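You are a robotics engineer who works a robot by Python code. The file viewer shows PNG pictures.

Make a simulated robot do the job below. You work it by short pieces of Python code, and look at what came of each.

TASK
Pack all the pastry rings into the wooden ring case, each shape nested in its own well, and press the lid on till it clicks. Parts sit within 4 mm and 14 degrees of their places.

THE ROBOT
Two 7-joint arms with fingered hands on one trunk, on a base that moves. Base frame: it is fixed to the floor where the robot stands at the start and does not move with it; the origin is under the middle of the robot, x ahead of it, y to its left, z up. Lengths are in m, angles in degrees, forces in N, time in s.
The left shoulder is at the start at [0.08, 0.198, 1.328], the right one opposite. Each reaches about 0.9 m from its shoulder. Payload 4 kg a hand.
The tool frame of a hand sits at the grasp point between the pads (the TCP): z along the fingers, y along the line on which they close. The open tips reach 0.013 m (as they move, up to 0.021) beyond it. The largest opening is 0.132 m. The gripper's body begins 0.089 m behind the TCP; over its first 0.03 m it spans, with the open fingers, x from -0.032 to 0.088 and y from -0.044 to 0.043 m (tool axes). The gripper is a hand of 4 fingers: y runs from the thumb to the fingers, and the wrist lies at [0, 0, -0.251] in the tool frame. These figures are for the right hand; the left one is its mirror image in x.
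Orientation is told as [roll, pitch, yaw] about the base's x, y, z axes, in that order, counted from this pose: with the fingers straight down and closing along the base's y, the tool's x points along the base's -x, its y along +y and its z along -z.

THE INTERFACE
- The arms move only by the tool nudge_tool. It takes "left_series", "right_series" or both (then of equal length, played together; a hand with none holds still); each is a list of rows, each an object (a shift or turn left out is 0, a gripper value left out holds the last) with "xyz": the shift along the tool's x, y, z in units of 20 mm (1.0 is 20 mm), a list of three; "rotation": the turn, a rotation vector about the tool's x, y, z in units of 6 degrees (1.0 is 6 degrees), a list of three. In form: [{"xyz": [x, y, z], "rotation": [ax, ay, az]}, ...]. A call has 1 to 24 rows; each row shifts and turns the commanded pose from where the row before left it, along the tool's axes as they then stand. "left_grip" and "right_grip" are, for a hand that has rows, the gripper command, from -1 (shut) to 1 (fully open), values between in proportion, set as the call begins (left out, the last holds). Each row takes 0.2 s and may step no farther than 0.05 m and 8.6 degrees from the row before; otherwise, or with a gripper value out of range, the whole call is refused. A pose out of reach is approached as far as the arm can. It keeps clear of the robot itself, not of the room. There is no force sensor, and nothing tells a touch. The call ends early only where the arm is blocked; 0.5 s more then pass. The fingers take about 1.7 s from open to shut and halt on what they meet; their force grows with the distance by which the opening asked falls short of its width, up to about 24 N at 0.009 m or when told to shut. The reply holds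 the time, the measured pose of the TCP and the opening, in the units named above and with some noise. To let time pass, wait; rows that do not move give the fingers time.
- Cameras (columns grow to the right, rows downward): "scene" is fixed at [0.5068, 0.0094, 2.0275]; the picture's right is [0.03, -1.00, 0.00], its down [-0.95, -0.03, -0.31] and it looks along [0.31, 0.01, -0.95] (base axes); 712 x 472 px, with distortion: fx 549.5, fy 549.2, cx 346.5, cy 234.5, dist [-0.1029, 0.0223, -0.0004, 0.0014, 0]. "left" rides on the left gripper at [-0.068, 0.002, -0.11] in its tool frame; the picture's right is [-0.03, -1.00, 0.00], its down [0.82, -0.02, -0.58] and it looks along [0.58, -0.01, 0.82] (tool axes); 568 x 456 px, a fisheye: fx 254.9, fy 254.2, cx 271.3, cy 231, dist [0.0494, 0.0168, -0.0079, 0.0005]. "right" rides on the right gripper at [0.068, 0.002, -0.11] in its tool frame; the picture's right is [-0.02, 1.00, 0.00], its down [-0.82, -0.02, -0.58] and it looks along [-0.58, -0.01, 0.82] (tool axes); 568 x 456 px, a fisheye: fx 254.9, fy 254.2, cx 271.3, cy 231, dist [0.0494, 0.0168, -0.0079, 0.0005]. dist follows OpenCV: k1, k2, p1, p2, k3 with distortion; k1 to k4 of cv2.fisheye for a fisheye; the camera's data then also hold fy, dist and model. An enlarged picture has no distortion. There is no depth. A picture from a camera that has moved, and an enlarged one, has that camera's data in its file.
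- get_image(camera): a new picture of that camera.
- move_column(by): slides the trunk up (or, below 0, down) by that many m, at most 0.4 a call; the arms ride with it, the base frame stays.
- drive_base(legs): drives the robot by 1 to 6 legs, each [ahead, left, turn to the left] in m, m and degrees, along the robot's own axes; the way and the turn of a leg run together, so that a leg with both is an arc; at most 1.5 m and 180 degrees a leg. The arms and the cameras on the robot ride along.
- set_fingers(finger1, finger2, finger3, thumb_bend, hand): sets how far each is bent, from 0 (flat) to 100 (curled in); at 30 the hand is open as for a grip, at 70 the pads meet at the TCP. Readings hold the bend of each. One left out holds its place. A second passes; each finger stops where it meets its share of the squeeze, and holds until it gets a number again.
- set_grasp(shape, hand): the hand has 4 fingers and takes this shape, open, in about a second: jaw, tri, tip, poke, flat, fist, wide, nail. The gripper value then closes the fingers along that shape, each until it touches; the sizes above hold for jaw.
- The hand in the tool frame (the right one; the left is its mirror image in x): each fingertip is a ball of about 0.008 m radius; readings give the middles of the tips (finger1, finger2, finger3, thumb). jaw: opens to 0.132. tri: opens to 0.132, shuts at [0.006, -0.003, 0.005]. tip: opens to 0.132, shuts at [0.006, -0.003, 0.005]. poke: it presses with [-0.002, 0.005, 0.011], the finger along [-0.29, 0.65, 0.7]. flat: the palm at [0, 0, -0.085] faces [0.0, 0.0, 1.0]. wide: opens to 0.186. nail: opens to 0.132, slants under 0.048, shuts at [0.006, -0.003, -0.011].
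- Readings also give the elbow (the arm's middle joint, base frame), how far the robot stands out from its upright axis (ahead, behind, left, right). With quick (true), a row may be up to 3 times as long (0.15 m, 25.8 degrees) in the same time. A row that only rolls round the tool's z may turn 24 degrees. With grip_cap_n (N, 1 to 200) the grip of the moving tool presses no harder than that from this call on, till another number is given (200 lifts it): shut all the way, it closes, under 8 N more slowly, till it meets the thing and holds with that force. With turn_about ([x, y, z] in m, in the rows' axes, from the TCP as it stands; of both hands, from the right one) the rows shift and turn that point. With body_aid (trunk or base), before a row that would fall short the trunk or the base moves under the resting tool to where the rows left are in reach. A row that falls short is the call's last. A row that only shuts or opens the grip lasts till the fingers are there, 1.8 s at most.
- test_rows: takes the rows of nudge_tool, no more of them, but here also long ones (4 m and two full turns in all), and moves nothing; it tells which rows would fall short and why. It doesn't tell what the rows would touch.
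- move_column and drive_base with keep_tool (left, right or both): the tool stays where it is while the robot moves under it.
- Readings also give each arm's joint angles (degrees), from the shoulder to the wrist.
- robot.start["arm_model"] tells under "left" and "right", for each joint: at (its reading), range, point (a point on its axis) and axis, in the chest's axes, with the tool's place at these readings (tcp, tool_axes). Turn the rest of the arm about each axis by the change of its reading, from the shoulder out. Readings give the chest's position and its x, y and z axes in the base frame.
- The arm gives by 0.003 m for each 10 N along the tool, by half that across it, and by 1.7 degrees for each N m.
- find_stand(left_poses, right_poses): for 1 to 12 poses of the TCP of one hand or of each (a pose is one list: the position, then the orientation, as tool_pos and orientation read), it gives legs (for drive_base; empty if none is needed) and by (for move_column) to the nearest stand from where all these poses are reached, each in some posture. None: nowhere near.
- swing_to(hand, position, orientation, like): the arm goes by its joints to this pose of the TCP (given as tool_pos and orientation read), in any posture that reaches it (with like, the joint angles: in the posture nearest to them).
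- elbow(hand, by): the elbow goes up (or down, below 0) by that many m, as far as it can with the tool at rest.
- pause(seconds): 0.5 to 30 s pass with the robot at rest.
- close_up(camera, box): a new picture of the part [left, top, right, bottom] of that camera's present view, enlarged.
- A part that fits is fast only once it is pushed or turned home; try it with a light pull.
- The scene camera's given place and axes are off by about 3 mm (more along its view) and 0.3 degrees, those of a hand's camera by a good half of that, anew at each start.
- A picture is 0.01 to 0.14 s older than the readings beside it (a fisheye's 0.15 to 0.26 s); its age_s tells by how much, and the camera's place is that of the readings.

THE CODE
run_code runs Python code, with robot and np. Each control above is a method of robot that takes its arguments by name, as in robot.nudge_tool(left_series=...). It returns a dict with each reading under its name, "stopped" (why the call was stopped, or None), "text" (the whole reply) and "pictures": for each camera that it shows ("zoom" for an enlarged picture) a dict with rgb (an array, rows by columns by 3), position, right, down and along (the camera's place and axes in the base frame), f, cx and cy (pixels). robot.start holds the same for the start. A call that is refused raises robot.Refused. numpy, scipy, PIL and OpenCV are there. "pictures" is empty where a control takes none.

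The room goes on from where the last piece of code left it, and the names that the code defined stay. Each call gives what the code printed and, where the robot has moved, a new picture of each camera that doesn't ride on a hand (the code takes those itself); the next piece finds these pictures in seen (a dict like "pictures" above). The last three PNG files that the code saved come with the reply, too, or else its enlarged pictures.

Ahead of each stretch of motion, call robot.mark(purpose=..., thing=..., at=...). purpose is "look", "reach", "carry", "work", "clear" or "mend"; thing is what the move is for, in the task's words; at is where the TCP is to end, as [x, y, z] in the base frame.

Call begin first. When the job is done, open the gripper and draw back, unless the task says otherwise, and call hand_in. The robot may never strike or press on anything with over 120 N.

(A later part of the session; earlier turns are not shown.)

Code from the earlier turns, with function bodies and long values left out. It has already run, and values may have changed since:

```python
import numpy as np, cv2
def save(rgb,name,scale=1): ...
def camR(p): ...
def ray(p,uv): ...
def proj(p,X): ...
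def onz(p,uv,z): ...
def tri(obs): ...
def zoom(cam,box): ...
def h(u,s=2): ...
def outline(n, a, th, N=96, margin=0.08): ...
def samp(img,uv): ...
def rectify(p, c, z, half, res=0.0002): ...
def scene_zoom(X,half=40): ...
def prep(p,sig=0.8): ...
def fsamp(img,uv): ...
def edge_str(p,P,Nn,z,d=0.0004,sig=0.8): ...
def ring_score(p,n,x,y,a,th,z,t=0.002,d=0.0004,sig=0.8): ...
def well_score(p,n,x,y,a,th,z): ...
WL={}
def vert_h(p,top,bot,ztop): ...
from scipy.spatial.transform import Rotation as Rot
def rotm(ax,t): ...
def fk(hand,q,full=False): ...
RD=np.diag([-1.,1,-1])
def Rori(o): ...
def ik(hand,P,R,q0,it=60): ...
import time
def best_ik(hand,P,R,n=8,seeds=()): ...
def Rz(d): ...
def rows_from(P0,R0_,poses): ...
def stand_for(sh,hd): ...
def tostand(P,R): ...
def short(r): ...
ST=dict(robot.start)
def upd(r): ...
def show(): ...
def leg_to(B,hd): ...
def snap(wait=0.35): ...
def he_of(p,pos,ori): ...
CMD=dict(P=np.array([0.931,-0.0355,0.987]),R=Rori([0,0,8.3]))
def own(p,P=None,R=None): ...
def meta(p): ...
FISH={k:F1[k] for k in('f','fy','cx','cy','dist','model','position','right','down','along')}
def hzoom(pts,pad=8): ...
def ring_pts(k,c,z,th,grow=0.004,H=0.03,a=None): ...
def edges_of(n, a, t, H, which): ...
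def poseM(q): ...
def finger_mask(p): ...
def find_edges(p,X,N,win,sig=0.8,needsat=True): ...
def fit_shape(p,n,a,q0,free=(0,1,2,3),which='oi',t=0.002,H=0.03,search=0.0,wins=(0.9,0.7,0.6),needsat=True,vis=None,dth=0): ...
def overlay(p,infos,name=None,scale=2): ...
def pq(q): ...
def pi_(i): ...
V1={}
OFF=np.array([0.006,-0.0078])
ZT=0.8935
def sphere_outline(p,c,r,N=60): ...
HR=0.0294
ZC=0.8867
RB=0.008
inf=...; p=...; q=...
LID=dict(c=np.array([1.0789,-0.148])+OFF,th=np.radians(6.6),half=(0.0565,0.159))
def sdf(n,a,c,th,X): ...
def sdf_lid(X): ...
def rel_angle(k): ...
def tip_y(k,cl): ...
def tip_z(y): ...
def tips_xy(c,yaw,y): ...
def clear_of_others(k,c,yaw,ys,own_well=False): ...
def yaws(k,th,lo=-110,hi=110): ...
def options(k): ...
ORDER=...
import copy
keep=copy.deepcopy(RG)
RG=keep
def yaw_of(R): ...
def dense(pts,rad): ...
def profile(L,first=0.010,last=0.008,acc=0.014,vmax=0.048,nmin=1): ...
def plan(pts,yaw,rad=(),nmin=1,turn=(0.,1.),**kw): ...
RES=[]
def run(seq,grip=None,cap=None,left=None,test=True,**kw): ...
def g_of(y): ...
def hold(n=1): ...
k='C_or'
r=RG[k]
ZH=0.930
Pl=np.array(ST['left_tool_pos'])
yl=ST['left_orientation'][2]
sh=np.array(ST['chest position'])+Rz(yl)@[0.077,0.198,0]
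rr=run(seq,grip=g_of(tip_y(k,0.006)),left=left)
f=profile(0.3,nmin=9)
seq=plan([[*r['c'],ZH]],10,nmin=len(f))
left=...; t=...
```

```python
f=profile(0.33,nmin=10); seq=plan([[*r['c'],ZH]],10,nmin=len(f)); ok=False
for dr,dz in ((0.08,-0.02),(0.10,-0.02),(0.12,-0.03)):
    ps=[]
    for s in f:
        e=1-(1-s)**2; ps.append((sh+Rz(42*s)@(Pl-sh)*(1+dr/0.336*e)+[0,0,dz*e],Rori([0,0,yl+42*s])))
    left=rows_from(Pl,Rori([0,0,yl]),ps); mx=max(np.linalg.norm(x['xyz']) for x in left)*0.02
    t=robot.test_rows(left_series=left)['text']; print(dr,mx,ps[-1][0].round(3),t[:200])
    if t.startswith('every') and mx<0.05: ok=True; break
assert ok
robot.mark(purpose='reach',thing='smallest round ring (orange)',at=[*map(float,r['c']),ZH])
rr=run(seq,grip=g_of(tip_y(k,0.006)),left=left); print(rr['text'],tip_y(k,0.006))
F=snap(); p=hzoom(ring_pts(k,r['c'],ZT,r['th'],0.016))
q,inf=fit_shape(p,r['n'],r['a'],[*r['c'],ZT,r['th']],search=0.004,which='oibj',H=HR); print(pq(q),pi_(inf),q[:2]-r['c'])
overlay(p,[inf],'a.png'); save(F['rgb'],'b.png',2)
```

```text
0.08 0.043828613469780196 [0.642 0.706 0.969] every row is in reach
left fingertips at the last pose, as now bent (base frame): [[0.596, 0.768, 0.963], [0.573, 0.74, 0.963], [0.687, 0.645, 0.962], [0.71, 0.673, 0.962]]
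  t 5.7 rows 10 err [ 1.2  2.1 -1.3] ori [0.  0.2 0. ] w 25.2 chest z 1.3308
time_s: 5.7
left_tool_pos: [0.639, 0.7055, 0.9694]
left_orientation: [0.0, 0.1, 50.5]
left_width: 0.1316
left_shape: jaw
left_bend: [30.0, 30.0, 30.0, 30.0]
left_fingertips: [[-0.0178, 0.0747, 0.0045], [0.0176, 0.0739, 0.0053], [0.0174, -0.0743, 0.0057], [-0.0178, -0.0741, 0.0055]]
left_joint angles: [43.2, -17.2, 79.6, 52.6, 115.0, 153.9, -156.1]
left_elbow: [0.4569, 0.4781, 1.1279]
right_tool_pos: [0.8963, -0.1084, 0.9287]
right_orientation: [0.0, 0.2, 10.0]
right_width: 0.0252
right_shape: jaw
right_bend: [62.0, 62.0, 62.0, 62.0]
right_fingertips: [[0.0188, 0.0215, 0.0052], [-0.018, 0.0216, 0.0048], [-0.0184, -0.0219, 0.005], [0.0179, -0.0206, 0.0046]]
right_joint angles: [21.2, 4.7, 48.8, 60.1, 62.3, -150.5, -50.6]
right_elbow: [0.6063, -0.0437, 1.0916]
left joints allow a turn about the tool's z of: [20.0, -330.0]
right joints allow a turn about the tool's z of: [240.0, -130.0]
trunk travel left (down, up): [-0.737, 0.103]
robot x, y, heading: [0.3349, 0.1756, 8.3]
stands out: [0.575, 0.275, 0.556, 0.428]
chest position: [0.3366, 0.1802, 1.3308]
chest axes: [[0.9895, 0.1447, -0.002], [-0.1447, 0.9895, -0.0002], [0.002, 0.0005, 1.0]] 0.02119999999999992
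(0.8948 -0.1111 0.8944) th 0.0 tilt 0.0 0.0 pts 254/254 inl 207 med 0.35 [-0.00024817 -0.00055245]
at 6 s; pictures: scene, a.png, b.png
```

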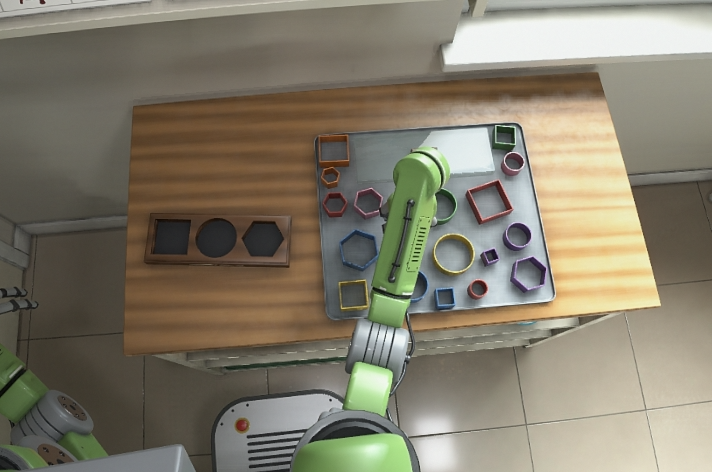

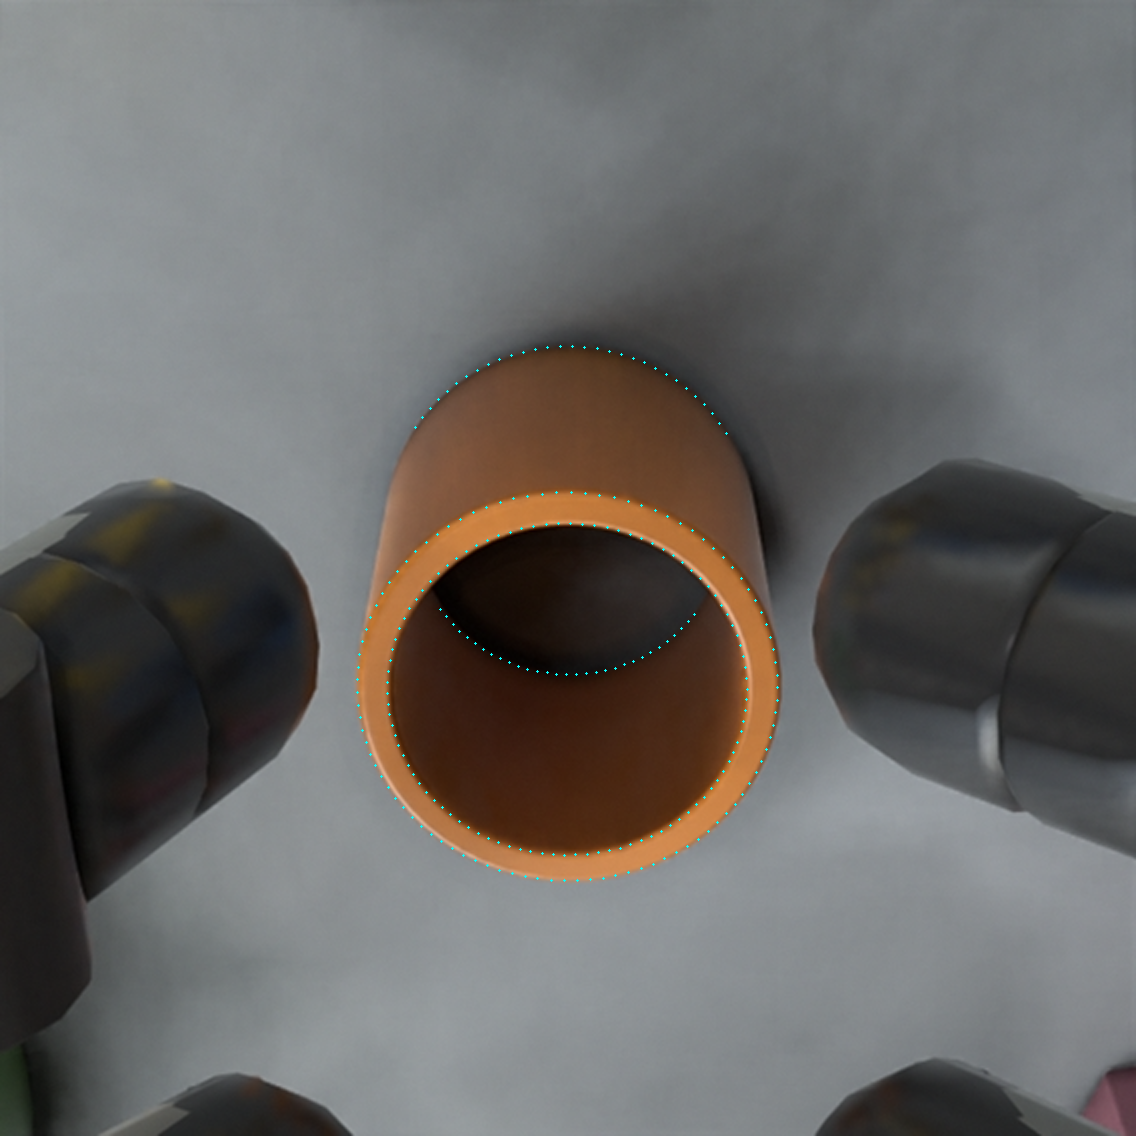

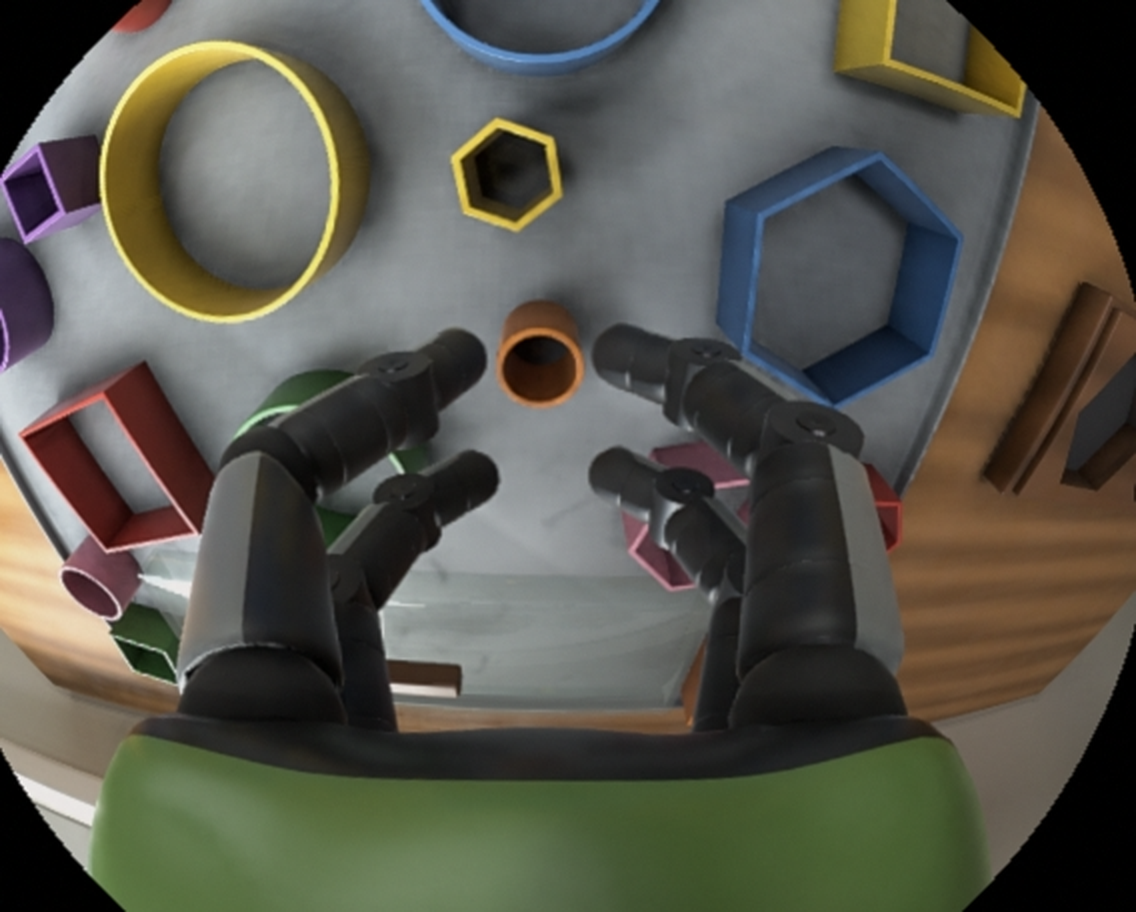

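```python
TF=own(FISH,np.zeros(3),np.eye(3))
def onx(uv,x):
    d=ray(TF,uv); o=TF['position']; return o+d*((x-o[0])/d[:,0:1])
for nm,pts in (('now',[(706,352),(818,425),(399,365)]),('open',[(857,367),(887,441),(230,378)])):
    for x in (0.027,0.029): print(nm,x,(onx(h(pts),x)[:,1:]*1e3).round(1).tolist())
print('far now',(onx(h([(685,487),(404,491)]),-0.009)[:,1:]*1e3).round(1).tolist())
p2=hzoom(CMD['P']+np.array([[0.018,0.01,0.015],[0.03,0.07,-0.04],[-0.02,0.01,0.015],[0.018,0.07,0.0]])@CMD['R'].T)
tp=np.array([[0.018,0.0212,0.005],[-0.018,0.0212,0.005]])
overlay(p2,[proj(p2,sphere_outline(p2,CMD['P']+CMD['R']@t,0.008)) for t in tp],'a.png')
```

```text
now 0.027 [[35.2, -13.1], [46.9, -42.8], [-28.2, -16.8]]
now 0.029 [[33.6, -17.8], [44.7, -46.1], [-26.7, -21.4]]
open 0.027 [[69.0, -18.5], [58.1, -47.8], [-68.5, -17.3]]
open 0.029 [[65.7, -23.0], [55.4, -50.9], [-65.1, -21.8]]
far now [[35.3, -13.0], [-34.5, -12.5]]
at 6 s; pictures: a.png
```

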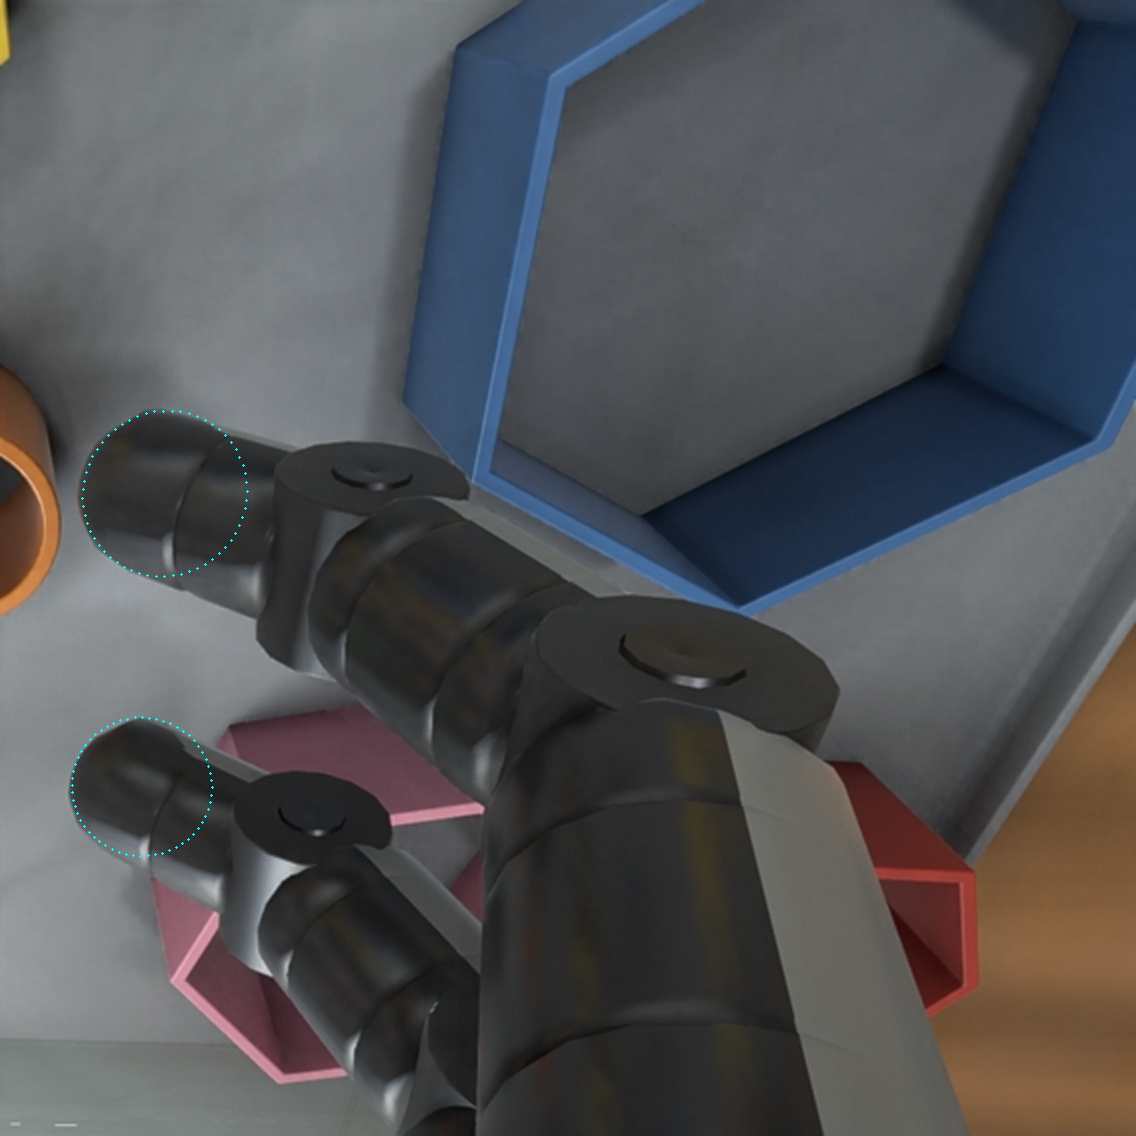

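```python
def tip_z(y): return 0.005
def lean(y): return np.radians(37.5-(y*1e3-21.3)*0.94)
def finger_pts(P,yaw,y):
    out=[];rad=[]
    for s in np.linspace(0,0.023,9):
        yy=y+s*np.sin(lean(y)); out.append(np.c_[tips_xy(np.array(P[:2]),yaw,yy),np.full(4,P[2]-0.005+s*np.cos(lean(y)))]); rad+=[RB+s*0.04]*4
    return np.vstack(out),np.array(rad)
def d3(d2,dz): return np.where((d2>0)&(dz>0),np.hypot(d2,dz),np.maximum(d2,dz))
def clear3(k,P,yaw,ys):
    best=(9,None)
    for y in ys:
        X,rad=finger_pts(P,yaw,y); c=[]
        for j,r in RG.items():
            if j!=k and not(r['at']=='well' and j[0]==k[0]): c.append(((d3(sdf(r['n'],r['a'],r['c'],r['th'],X),X[:,2]-r['z'])-rad).min(),j))
        if LID.get('at','tray')=='tray': c.append(((d3(sdf_lid(X),X[:,2]-0.888)-rad).min(),'lid'))
        if P[1]>0.13:
            inw=np.max([-sdf(w['n'],w['a'],w['c'],w['th'],X) for w in WL.values()],axis=0); c.append(((d3(inw,X[:,2]-ZC)-rad).min(),'case'))
        best=min([best]+c,key=lambda t:t[0])
    return round(best[0]*1e3,1),best[1]
HELD={}
def to_tool(q):
    R,c=poseM(q); return CMD['R'].T@(c-CMD['P']),CMD['R'].T@R
def from_tool(ct,Rt):
    R=CMD['R']@Rt; c=CMD['P']+CMD['R']@ct; z=R[:,2]; rv=np.cross([0,0,1.],z); rv=rv/max(np.linalg.norm(rv),1e-12)*np.arccos(np.clip(z[2],-1,1))
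    Ry=Rot.from_rotvec(rv).as_matrix().T@R; return np.r_[c,np.arctan2(Ry[1,0],Ry[0,0]),rv[:2]]
def see_held(k,name=None,search=0.002):
    r=RG[k]; q0=from_tool(*HELD['pose']); p=hzoom(ring_pts(k,q0[:2],q0[2],q0[3],0.008))
    q,inf=fit_shape(p,r['n'],r['a'],q0,search=search,dth=4 if search else 0,H=HR,wins=(1.2,0.9,0.7))
    q,inf=fit_shape(p,r['n'],r['a'],q,free=(0,1,2,3,4,5),which='oibj',H=HR,wins=(1.5,0.9,0.7,0.5))
    HELD['pose']=to_tool(q); print('  held',pq(q),pi_(inf),'in tool',(HELD['pose'][0]*1e3).round(1))
    return p,q,inf
def grip(k,q,yaw,depth,cap=10):
    r=RG[k]; P=np.array([q[0],q[1],q[2]-depth+0.005])
    robot.mark(purpose='reach',thing=NAME[k],at=P.tolist())
    run(plan([P],yaw,last=0.005,acc=0.008,first=0.008)); HELD['pose']=to_tool(q); HELD['k']=k
    run(hold(1),grip=-1,cap=cap,test=False); time.sleep(0.3)
    print('  tips',(np.array(ST['right_fingertips'])*1e3).round(1).tolist(),'want y %.1f'%(tip_y(k,0)*1e3))
cols=dict(rd='red',ye='yellow',bl='blue',gr='green',pu='purple',pk='pink'); cols['or']='orange'
NAME={k:'%s %s pastry ring'%(cols[k[2:]],dict(C='round',S='square',H='hexagonal')[k[0]]) for k in RG}
print(clear3(k,[q[0],q[1],q[2]-0.002],10,[0.0212,0.012]))
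grip(k,q,10,0.007)
snap(); p,qh,inf=see_held(k); overlay(p,[inf],'a.png')
```

```text
(np.float64(15.9), 'C_gr')
  t 6.8 rows 4 err [ 1.1  2.2 -0.3] ori [0.  0.3 0. ] w 25.2 chest z 1.3308
  t 8.4 rows 1 err [ 1.1  2.4 -0.1] ori [0.  0.2 0. ] w 0.1 chest z 1.3308
  tips [[18.3, 1.4, 2.8], [-17.4, 4.2, 4.4], [-18.5, -4.1, 3.6], [19.2, -4.5, 3.8]] want y 12.3
  held (0.8959 -0.1119 0.8953) th -0.0 tilt -1.3 2.2 pts 165/245 inl 108 med 0.44 in tool [-0.9 -1.  -2.9]
at 8 s; pictures: scene, a.png
```

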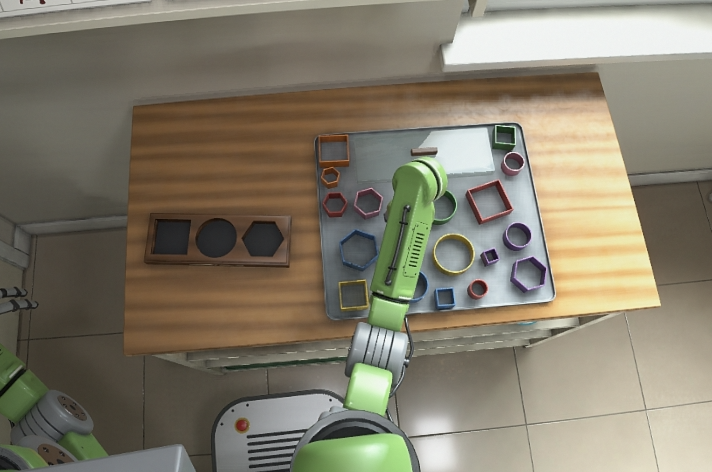

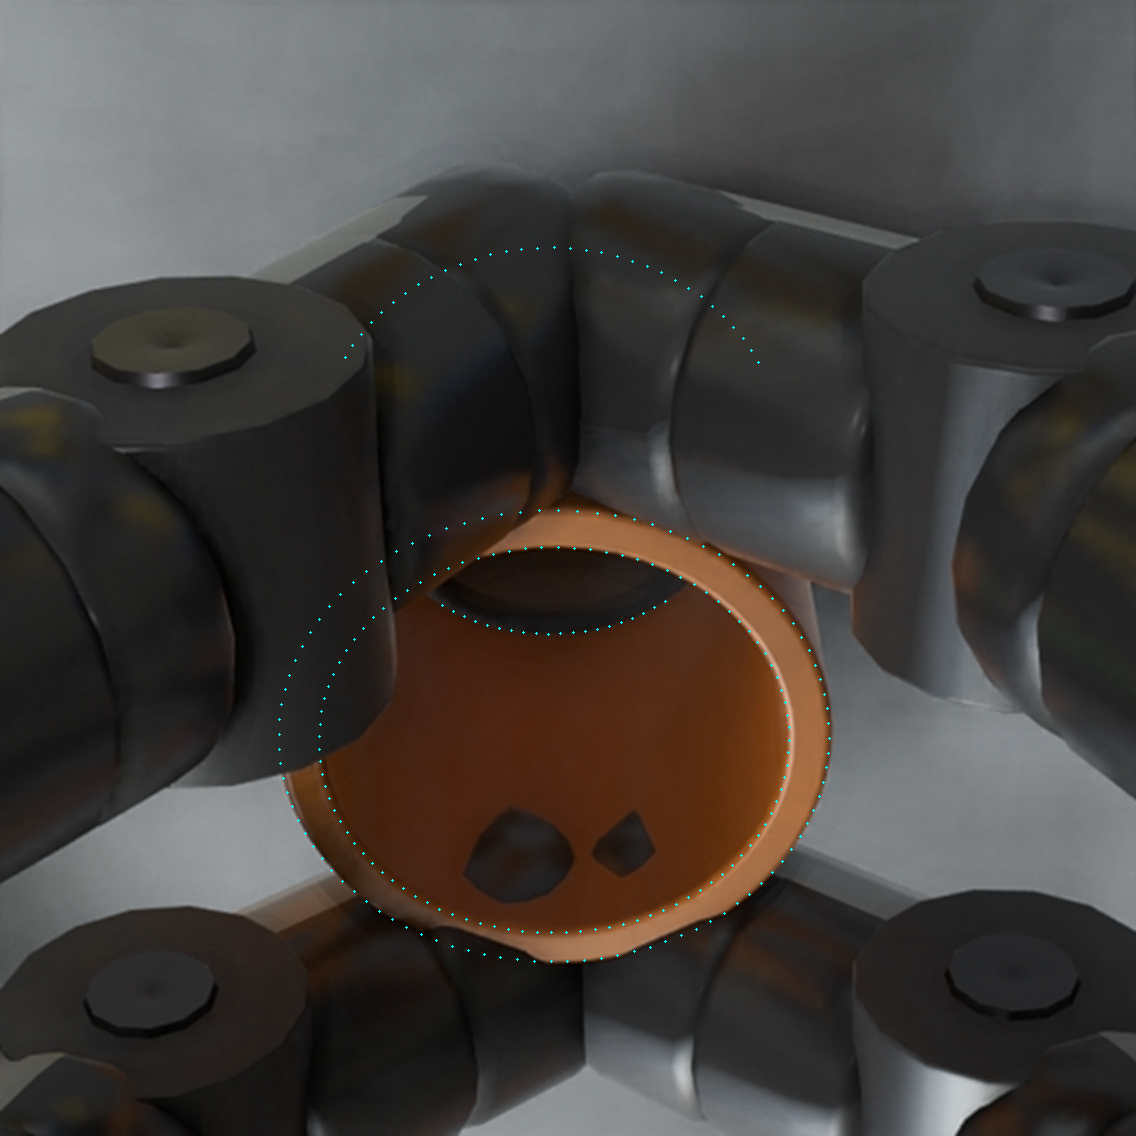

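```python
robot.mark(purpose='mend',thing=NAME[k]+' (ease the grip)',at=CMD['P'].tolist())
run(hold(1),grip=g_of(0.0102),cap=5,test=False); time.sleep(0.3)
print('  tips',(np.array(ST['right_fingertips'])*1e3).round(1).tolist(),ST['right_bend'])
snap(); p,qh,inf=see_held(k); overlay(p,[inf],'a.png')
```

```text
t 9.5 rows 1 err [1.1 2.4 0.1] ori [0.  0.2 0. ] w 6.0 chest z 1.3308
  tips [[18.1, 10.6, 6.0], [-17.8, 9.5, 5.6], [-17.9, -11.7, 5.3], [18.8, -12.8, 5.2]] [68.0, 68.0, 68.0, 68.0]
  held (0.8987 -0.1148 0.8885) th 0.0 tilt 1.3 1.1 pts 52/249 inl 18 med 1.80 in tool [-3.2 -4.4  3.9]
at 10 s; pictures: scene, a.png
```

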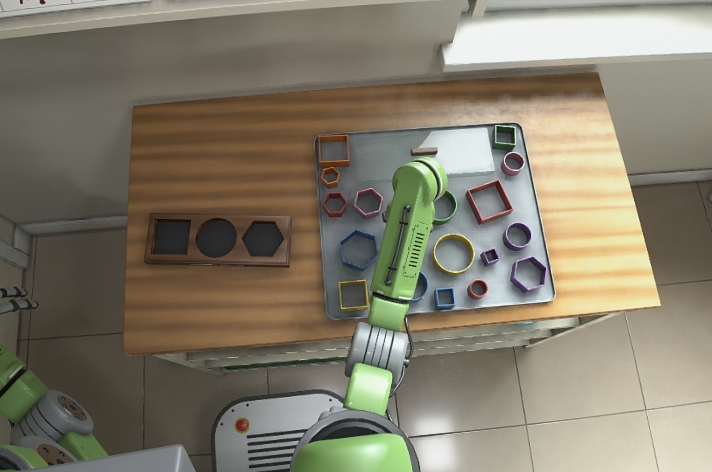

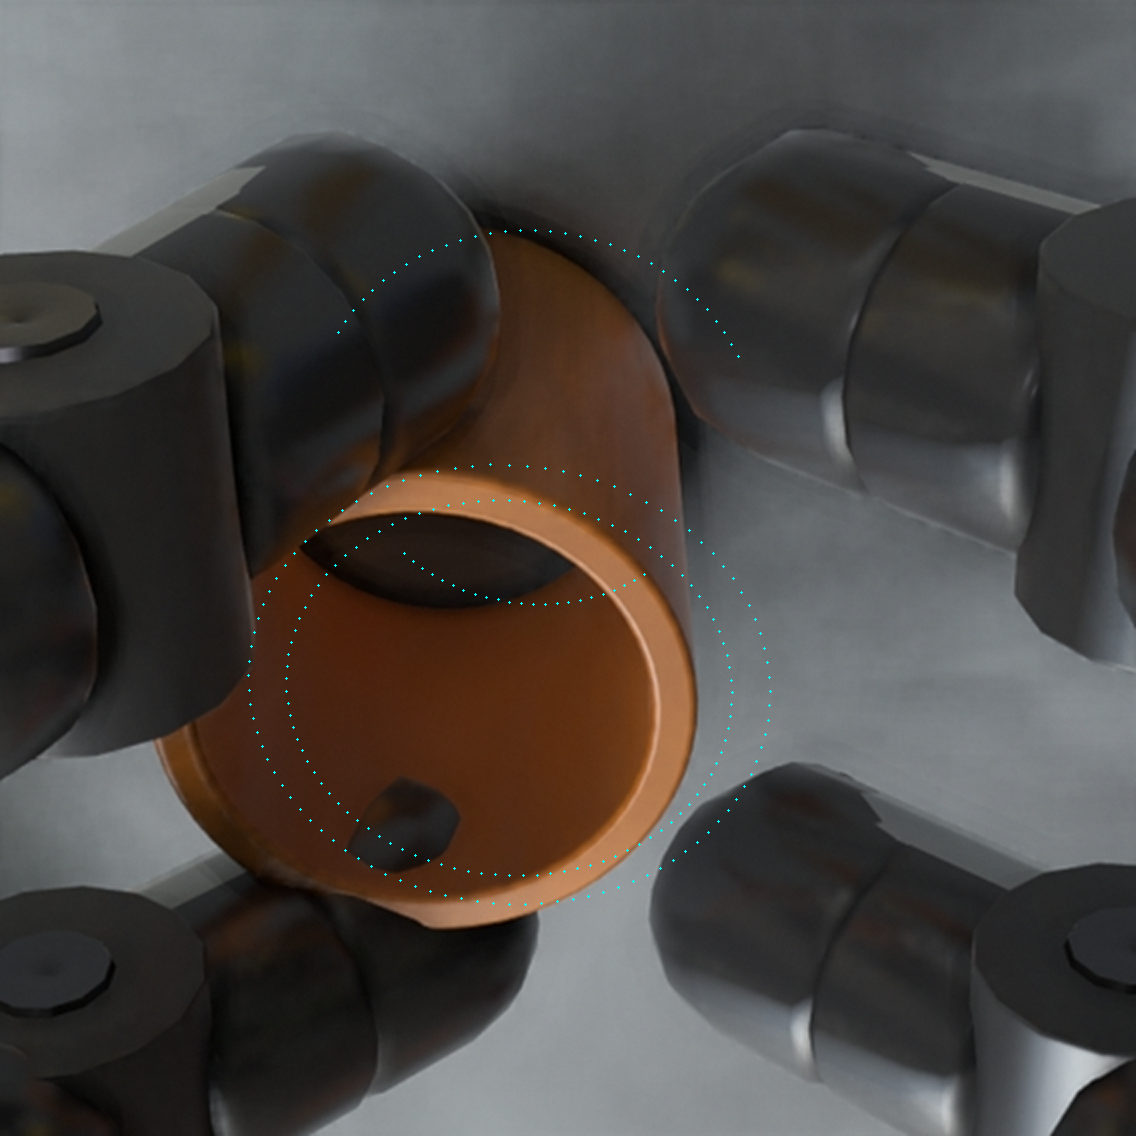

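```python
HELD['pose']=(np.array([-0.0005,-0.008,-0.002]),HELD['pose'][1]); p,qh,inf=see_held(k,search=0.003)
robot.mark(purpose='mend',thing=NAME[k]+' (free it from between two fingers)',at=CMD['P'].tolist())
rr=upd(robot.set_fingers(thumb_bend=48,finger1=56,hand='right'))
print('  tips',(np.array(ST['right_fingertips'])*1e3).round(1).tolist(),ST['right_bend'])
F=snap(); save(F['rgb'],'b.png',2)
c=CMD['P']+CMD['R']@[0,-0.018,0]; p=hzoom(ring_pts(k,c[:2],0.8944,0,0.022))
q,inf=fit_shape(p,0,RG[k]['a'],[*c[:2],0.8944,0],search=0.012,H=HR,wins=(1.2,0.9,0.7)); print(pq(q),pi_(inf),(to_tool(q)[0]*1e3).round(1))
overlay(p,[inf],'a.png')
```

```text
held (0.8970 -0.1193 0.8941) th 0.0 tilt -0.9 1.5 pts 185/247 inl 130 med 0.36 in tool [-0.7 -8.5 -1.6]
  tips [[18.2, 13.4, 4.2], [-17.8, 9.5, 5.6], [-17.4, -10.1, 4.8], [18.1, -24.2, 6.1]] [66.0, 68.0, 69.0, 62.0]
(0.8965 -0.1231 0.8942) th 0.0 tilt 0.0 0.0 pts 172/192 inl 140 med 0.43 [  0.4 -12.1  -1.8]
at 11 s; pictures: scene, b.png, a.png
```

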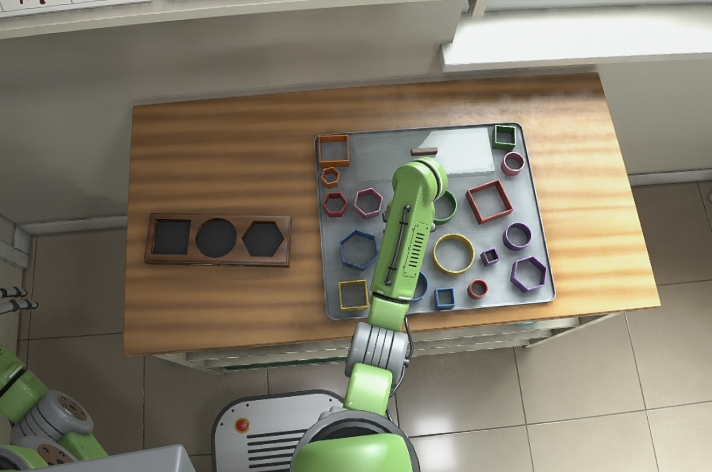

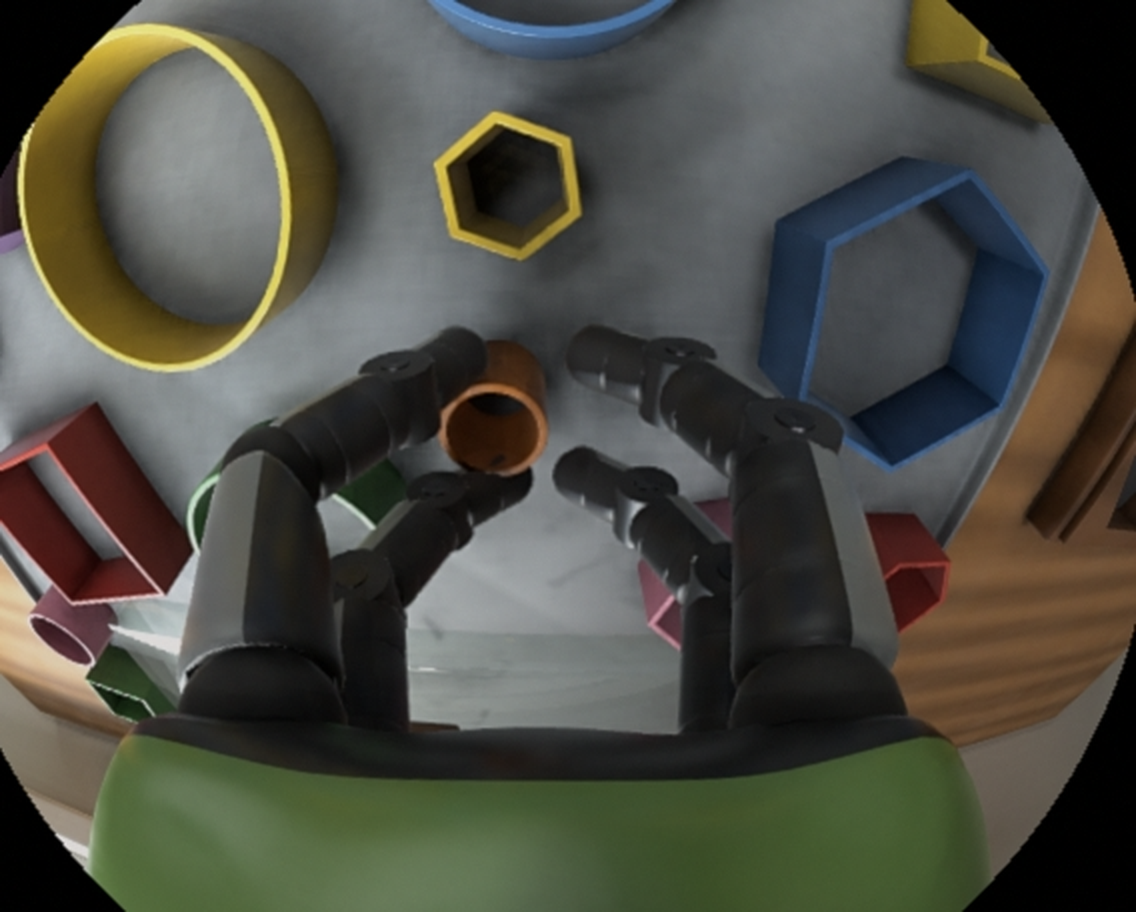

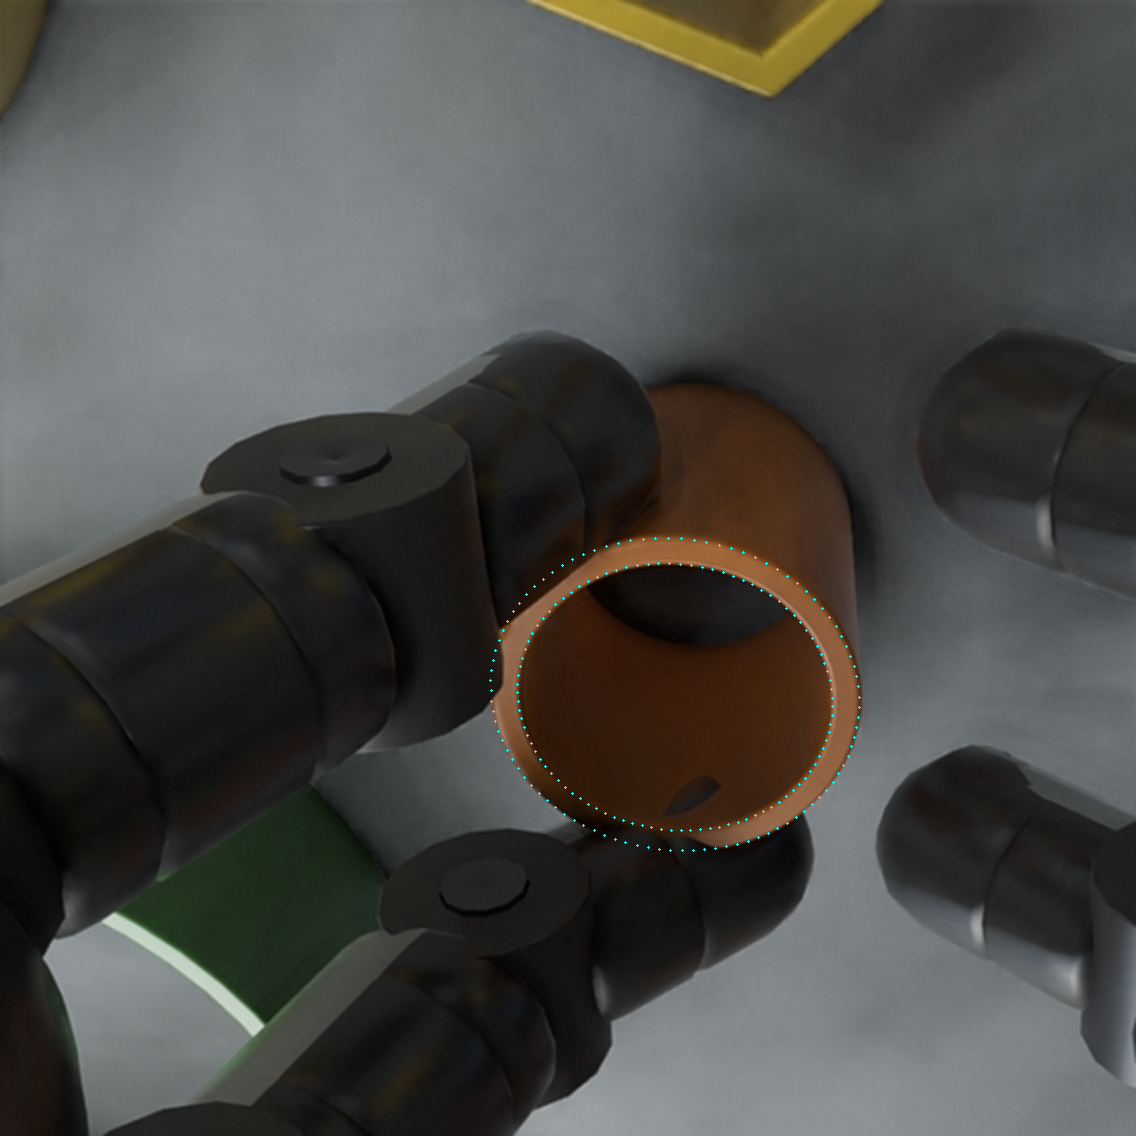

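```python
print(rr['text'])
F=snap(1.0); save(F['rgb'],'b.png',2)
p=hzoom(ring_pts(k,c[:2],0.8944,0,0.022))
q,inf=fit_shape(p,0,RG[k]['a'],q,search=0.006,H=HR,wins=(1.2,0.9,0.7)); print(pq(q),pi_(inf),(to_tool(q)[0]*1e3).round(1))
t=robot.test_rows(right_series=[{'xyz':[0,0,0]}]); print(t['text'])
overlay(p,[inf]+[proj(p,sphere_outline(p,CMD['P']+CMD['R']@np.array(t),0.008)) for t in ST['right_fingertips']],'a.png')
```

```text
time_s: 10.7
left_tool_pos: [0.639, 0.7055, 0.9695]
left_orientation: [0.0, 0.1, 50.4]
left_width: 0.1316
left_shape: jaw
left_bend: [30.0, 30.0, 30.0, 30.0]
left_fingertips: [[-0.0178, 0.0747, 0.0045], [0.0176, 0.0739, 0.0053], [0.0174, -0.0743, 0.0057], [-0.0178, -0.0741, 0.0055]]
left_joint angles: [43.2, -17.2, 79.6, 52.6, 114.9, 153.9, -156.1]
left_elbow: [0.4569, 0.4781, 1.1279]
right_tool_pos: [0.8959, -0.1087, 0.8924]
right_orientation: [0.0, 0.2, 10.0]
right_width: 0.0218
right_shape: fingers
right_bend: [66.0, 68.0, 69.0, 62.0]
right_fingertips: [[0.0182, 0.0134, 0.0042], [-0.0178, 0.0095, 0.0056], [-0.0174, -0.0101, 0.0048], [0.0181, -0.0242, 0.0061]]
right_joint angles: [21.5, 5.5, 42.7, 61.0, 54.5, -140.7, -58.6]
right_elbow: [0.6049, -0.0422, 1.0779]
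trunk travel left (down, up): [-0.737, 0.103]
robot x, y, heading: [0.3349, 0.1756, 8.3]
stands out: [0.574, 0.275, 0.556, 0.43]
chest position: [0.3366, 0.1802, 1.3308]
chest axes: [[0.9895, 0.1447, -0.002], [-0.1447, 0.9895, -0.0002], [0.0019, 0.0005, 1.0]]
(0.8965 -0.1231 0.8942) th 0.0 tilt 0.0 0.0 pts 172/192 inl 143 med 0.42 [  0.4 -12.1  -1.8]
every row is in reach
right fingertips at the last pose, as now bent (base frame): [[0.875, -0.097, 0.888], [0.911, -0.095, 0.887], [0.915, -0.115, 0.888], [0.882, -0.134, 0.887]]
at 11 s; pictures: scene, b.png, a.png
```

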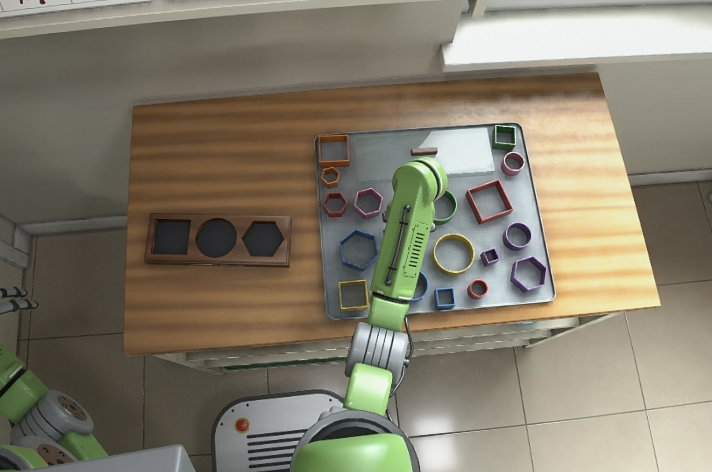

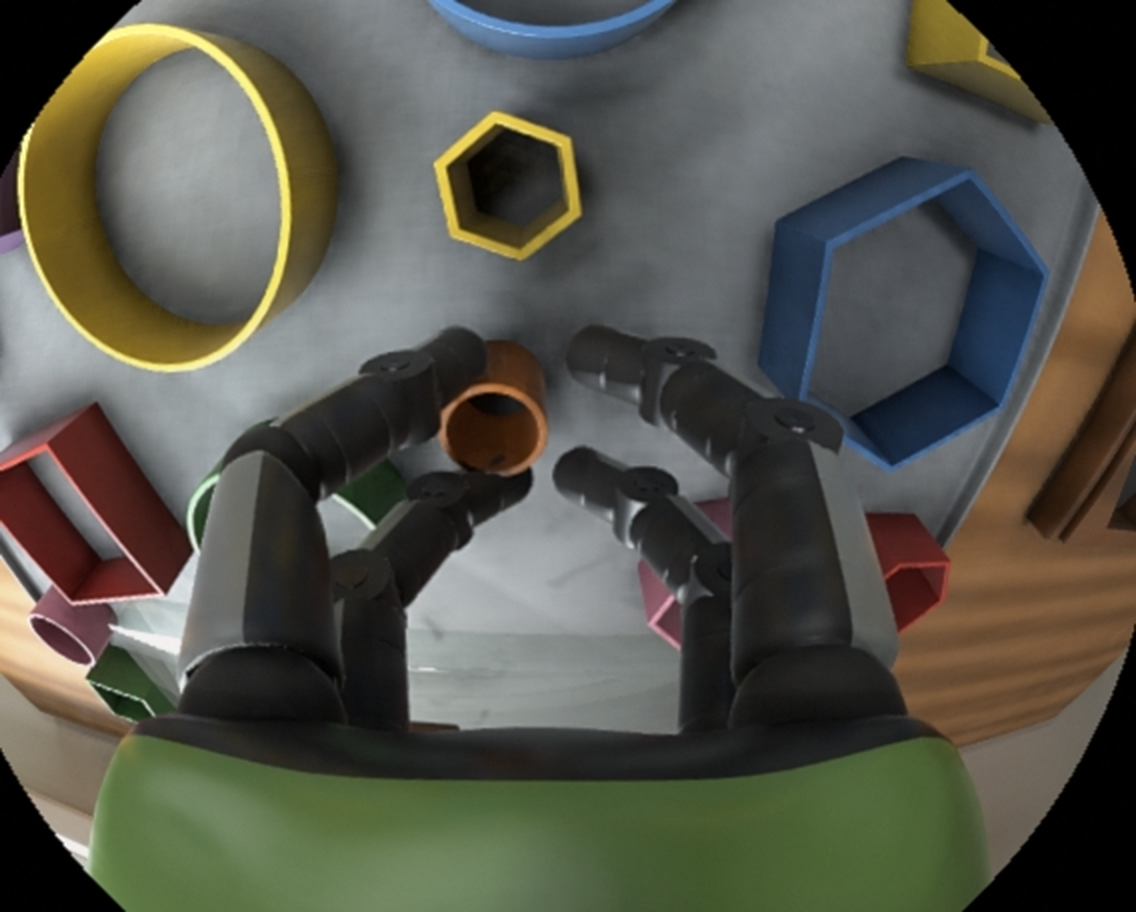

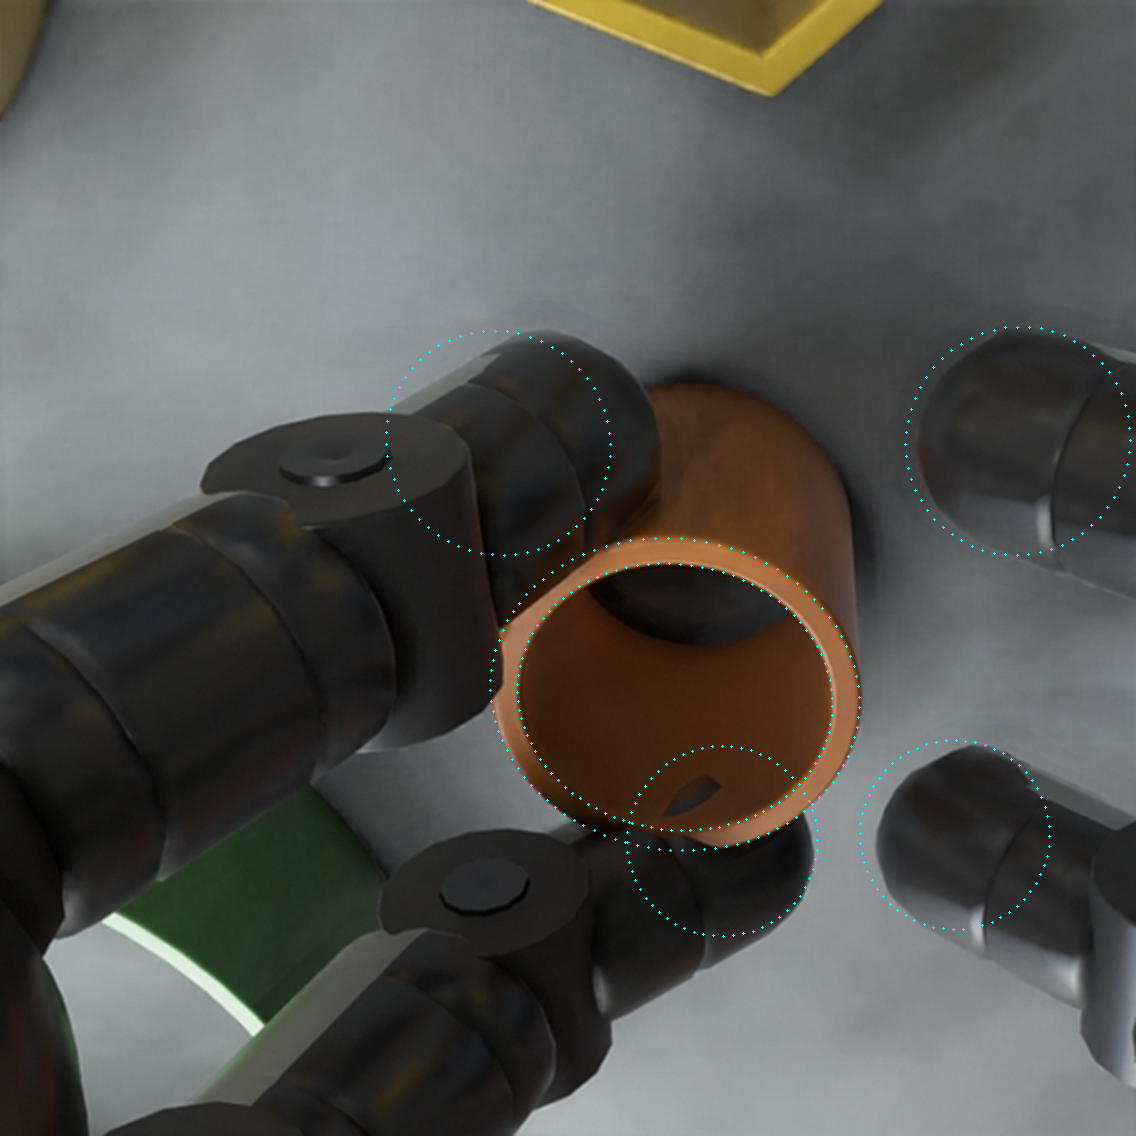

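```python
rr=upd(robot.pause(seconds=1.5))
print('  tips',(np.array(ST['right_fingertips'])*1e3).round(1).tolist(),ST['right_bend'],ST['time_s'])
F=snap(0); save(F['rgb'],'b.png',2)
p=hzoom(ring_pts(k,c[:2],0.8944,0,0.022))
q,inf=fit_shape(p,0,RG[k]['a'],q,search=0.012,H=HR,wins=(1.2,0.9,0.7)); print(pq(q),pi_(inf),(to_tool(q)[0]*1e3).round(1))
overlay(p,[inf]+[proj(p,sphere_outline(p,CMD['P']+CMD['R']@np.array(t),0.008)) for t in ST['right_fingertips']],'a.png')
```

```text
tips [[18.2, 13.4, 4.2], [-17.8, 9.5, 5.6], [-17.4, -10.1, 4.8], [18.1, -24.2, 6.1]] [66.0, 68.0, 69.0, 62.0] 12.2
(0.8963 -0.1238 0.8946) th 0.0 tilt 0.0 0.0 pts 181/192 inl 140 med 0.51 [  0.8 -12.8  -2.1]
at 12 s; pictures: scene, b.png, a.png
```

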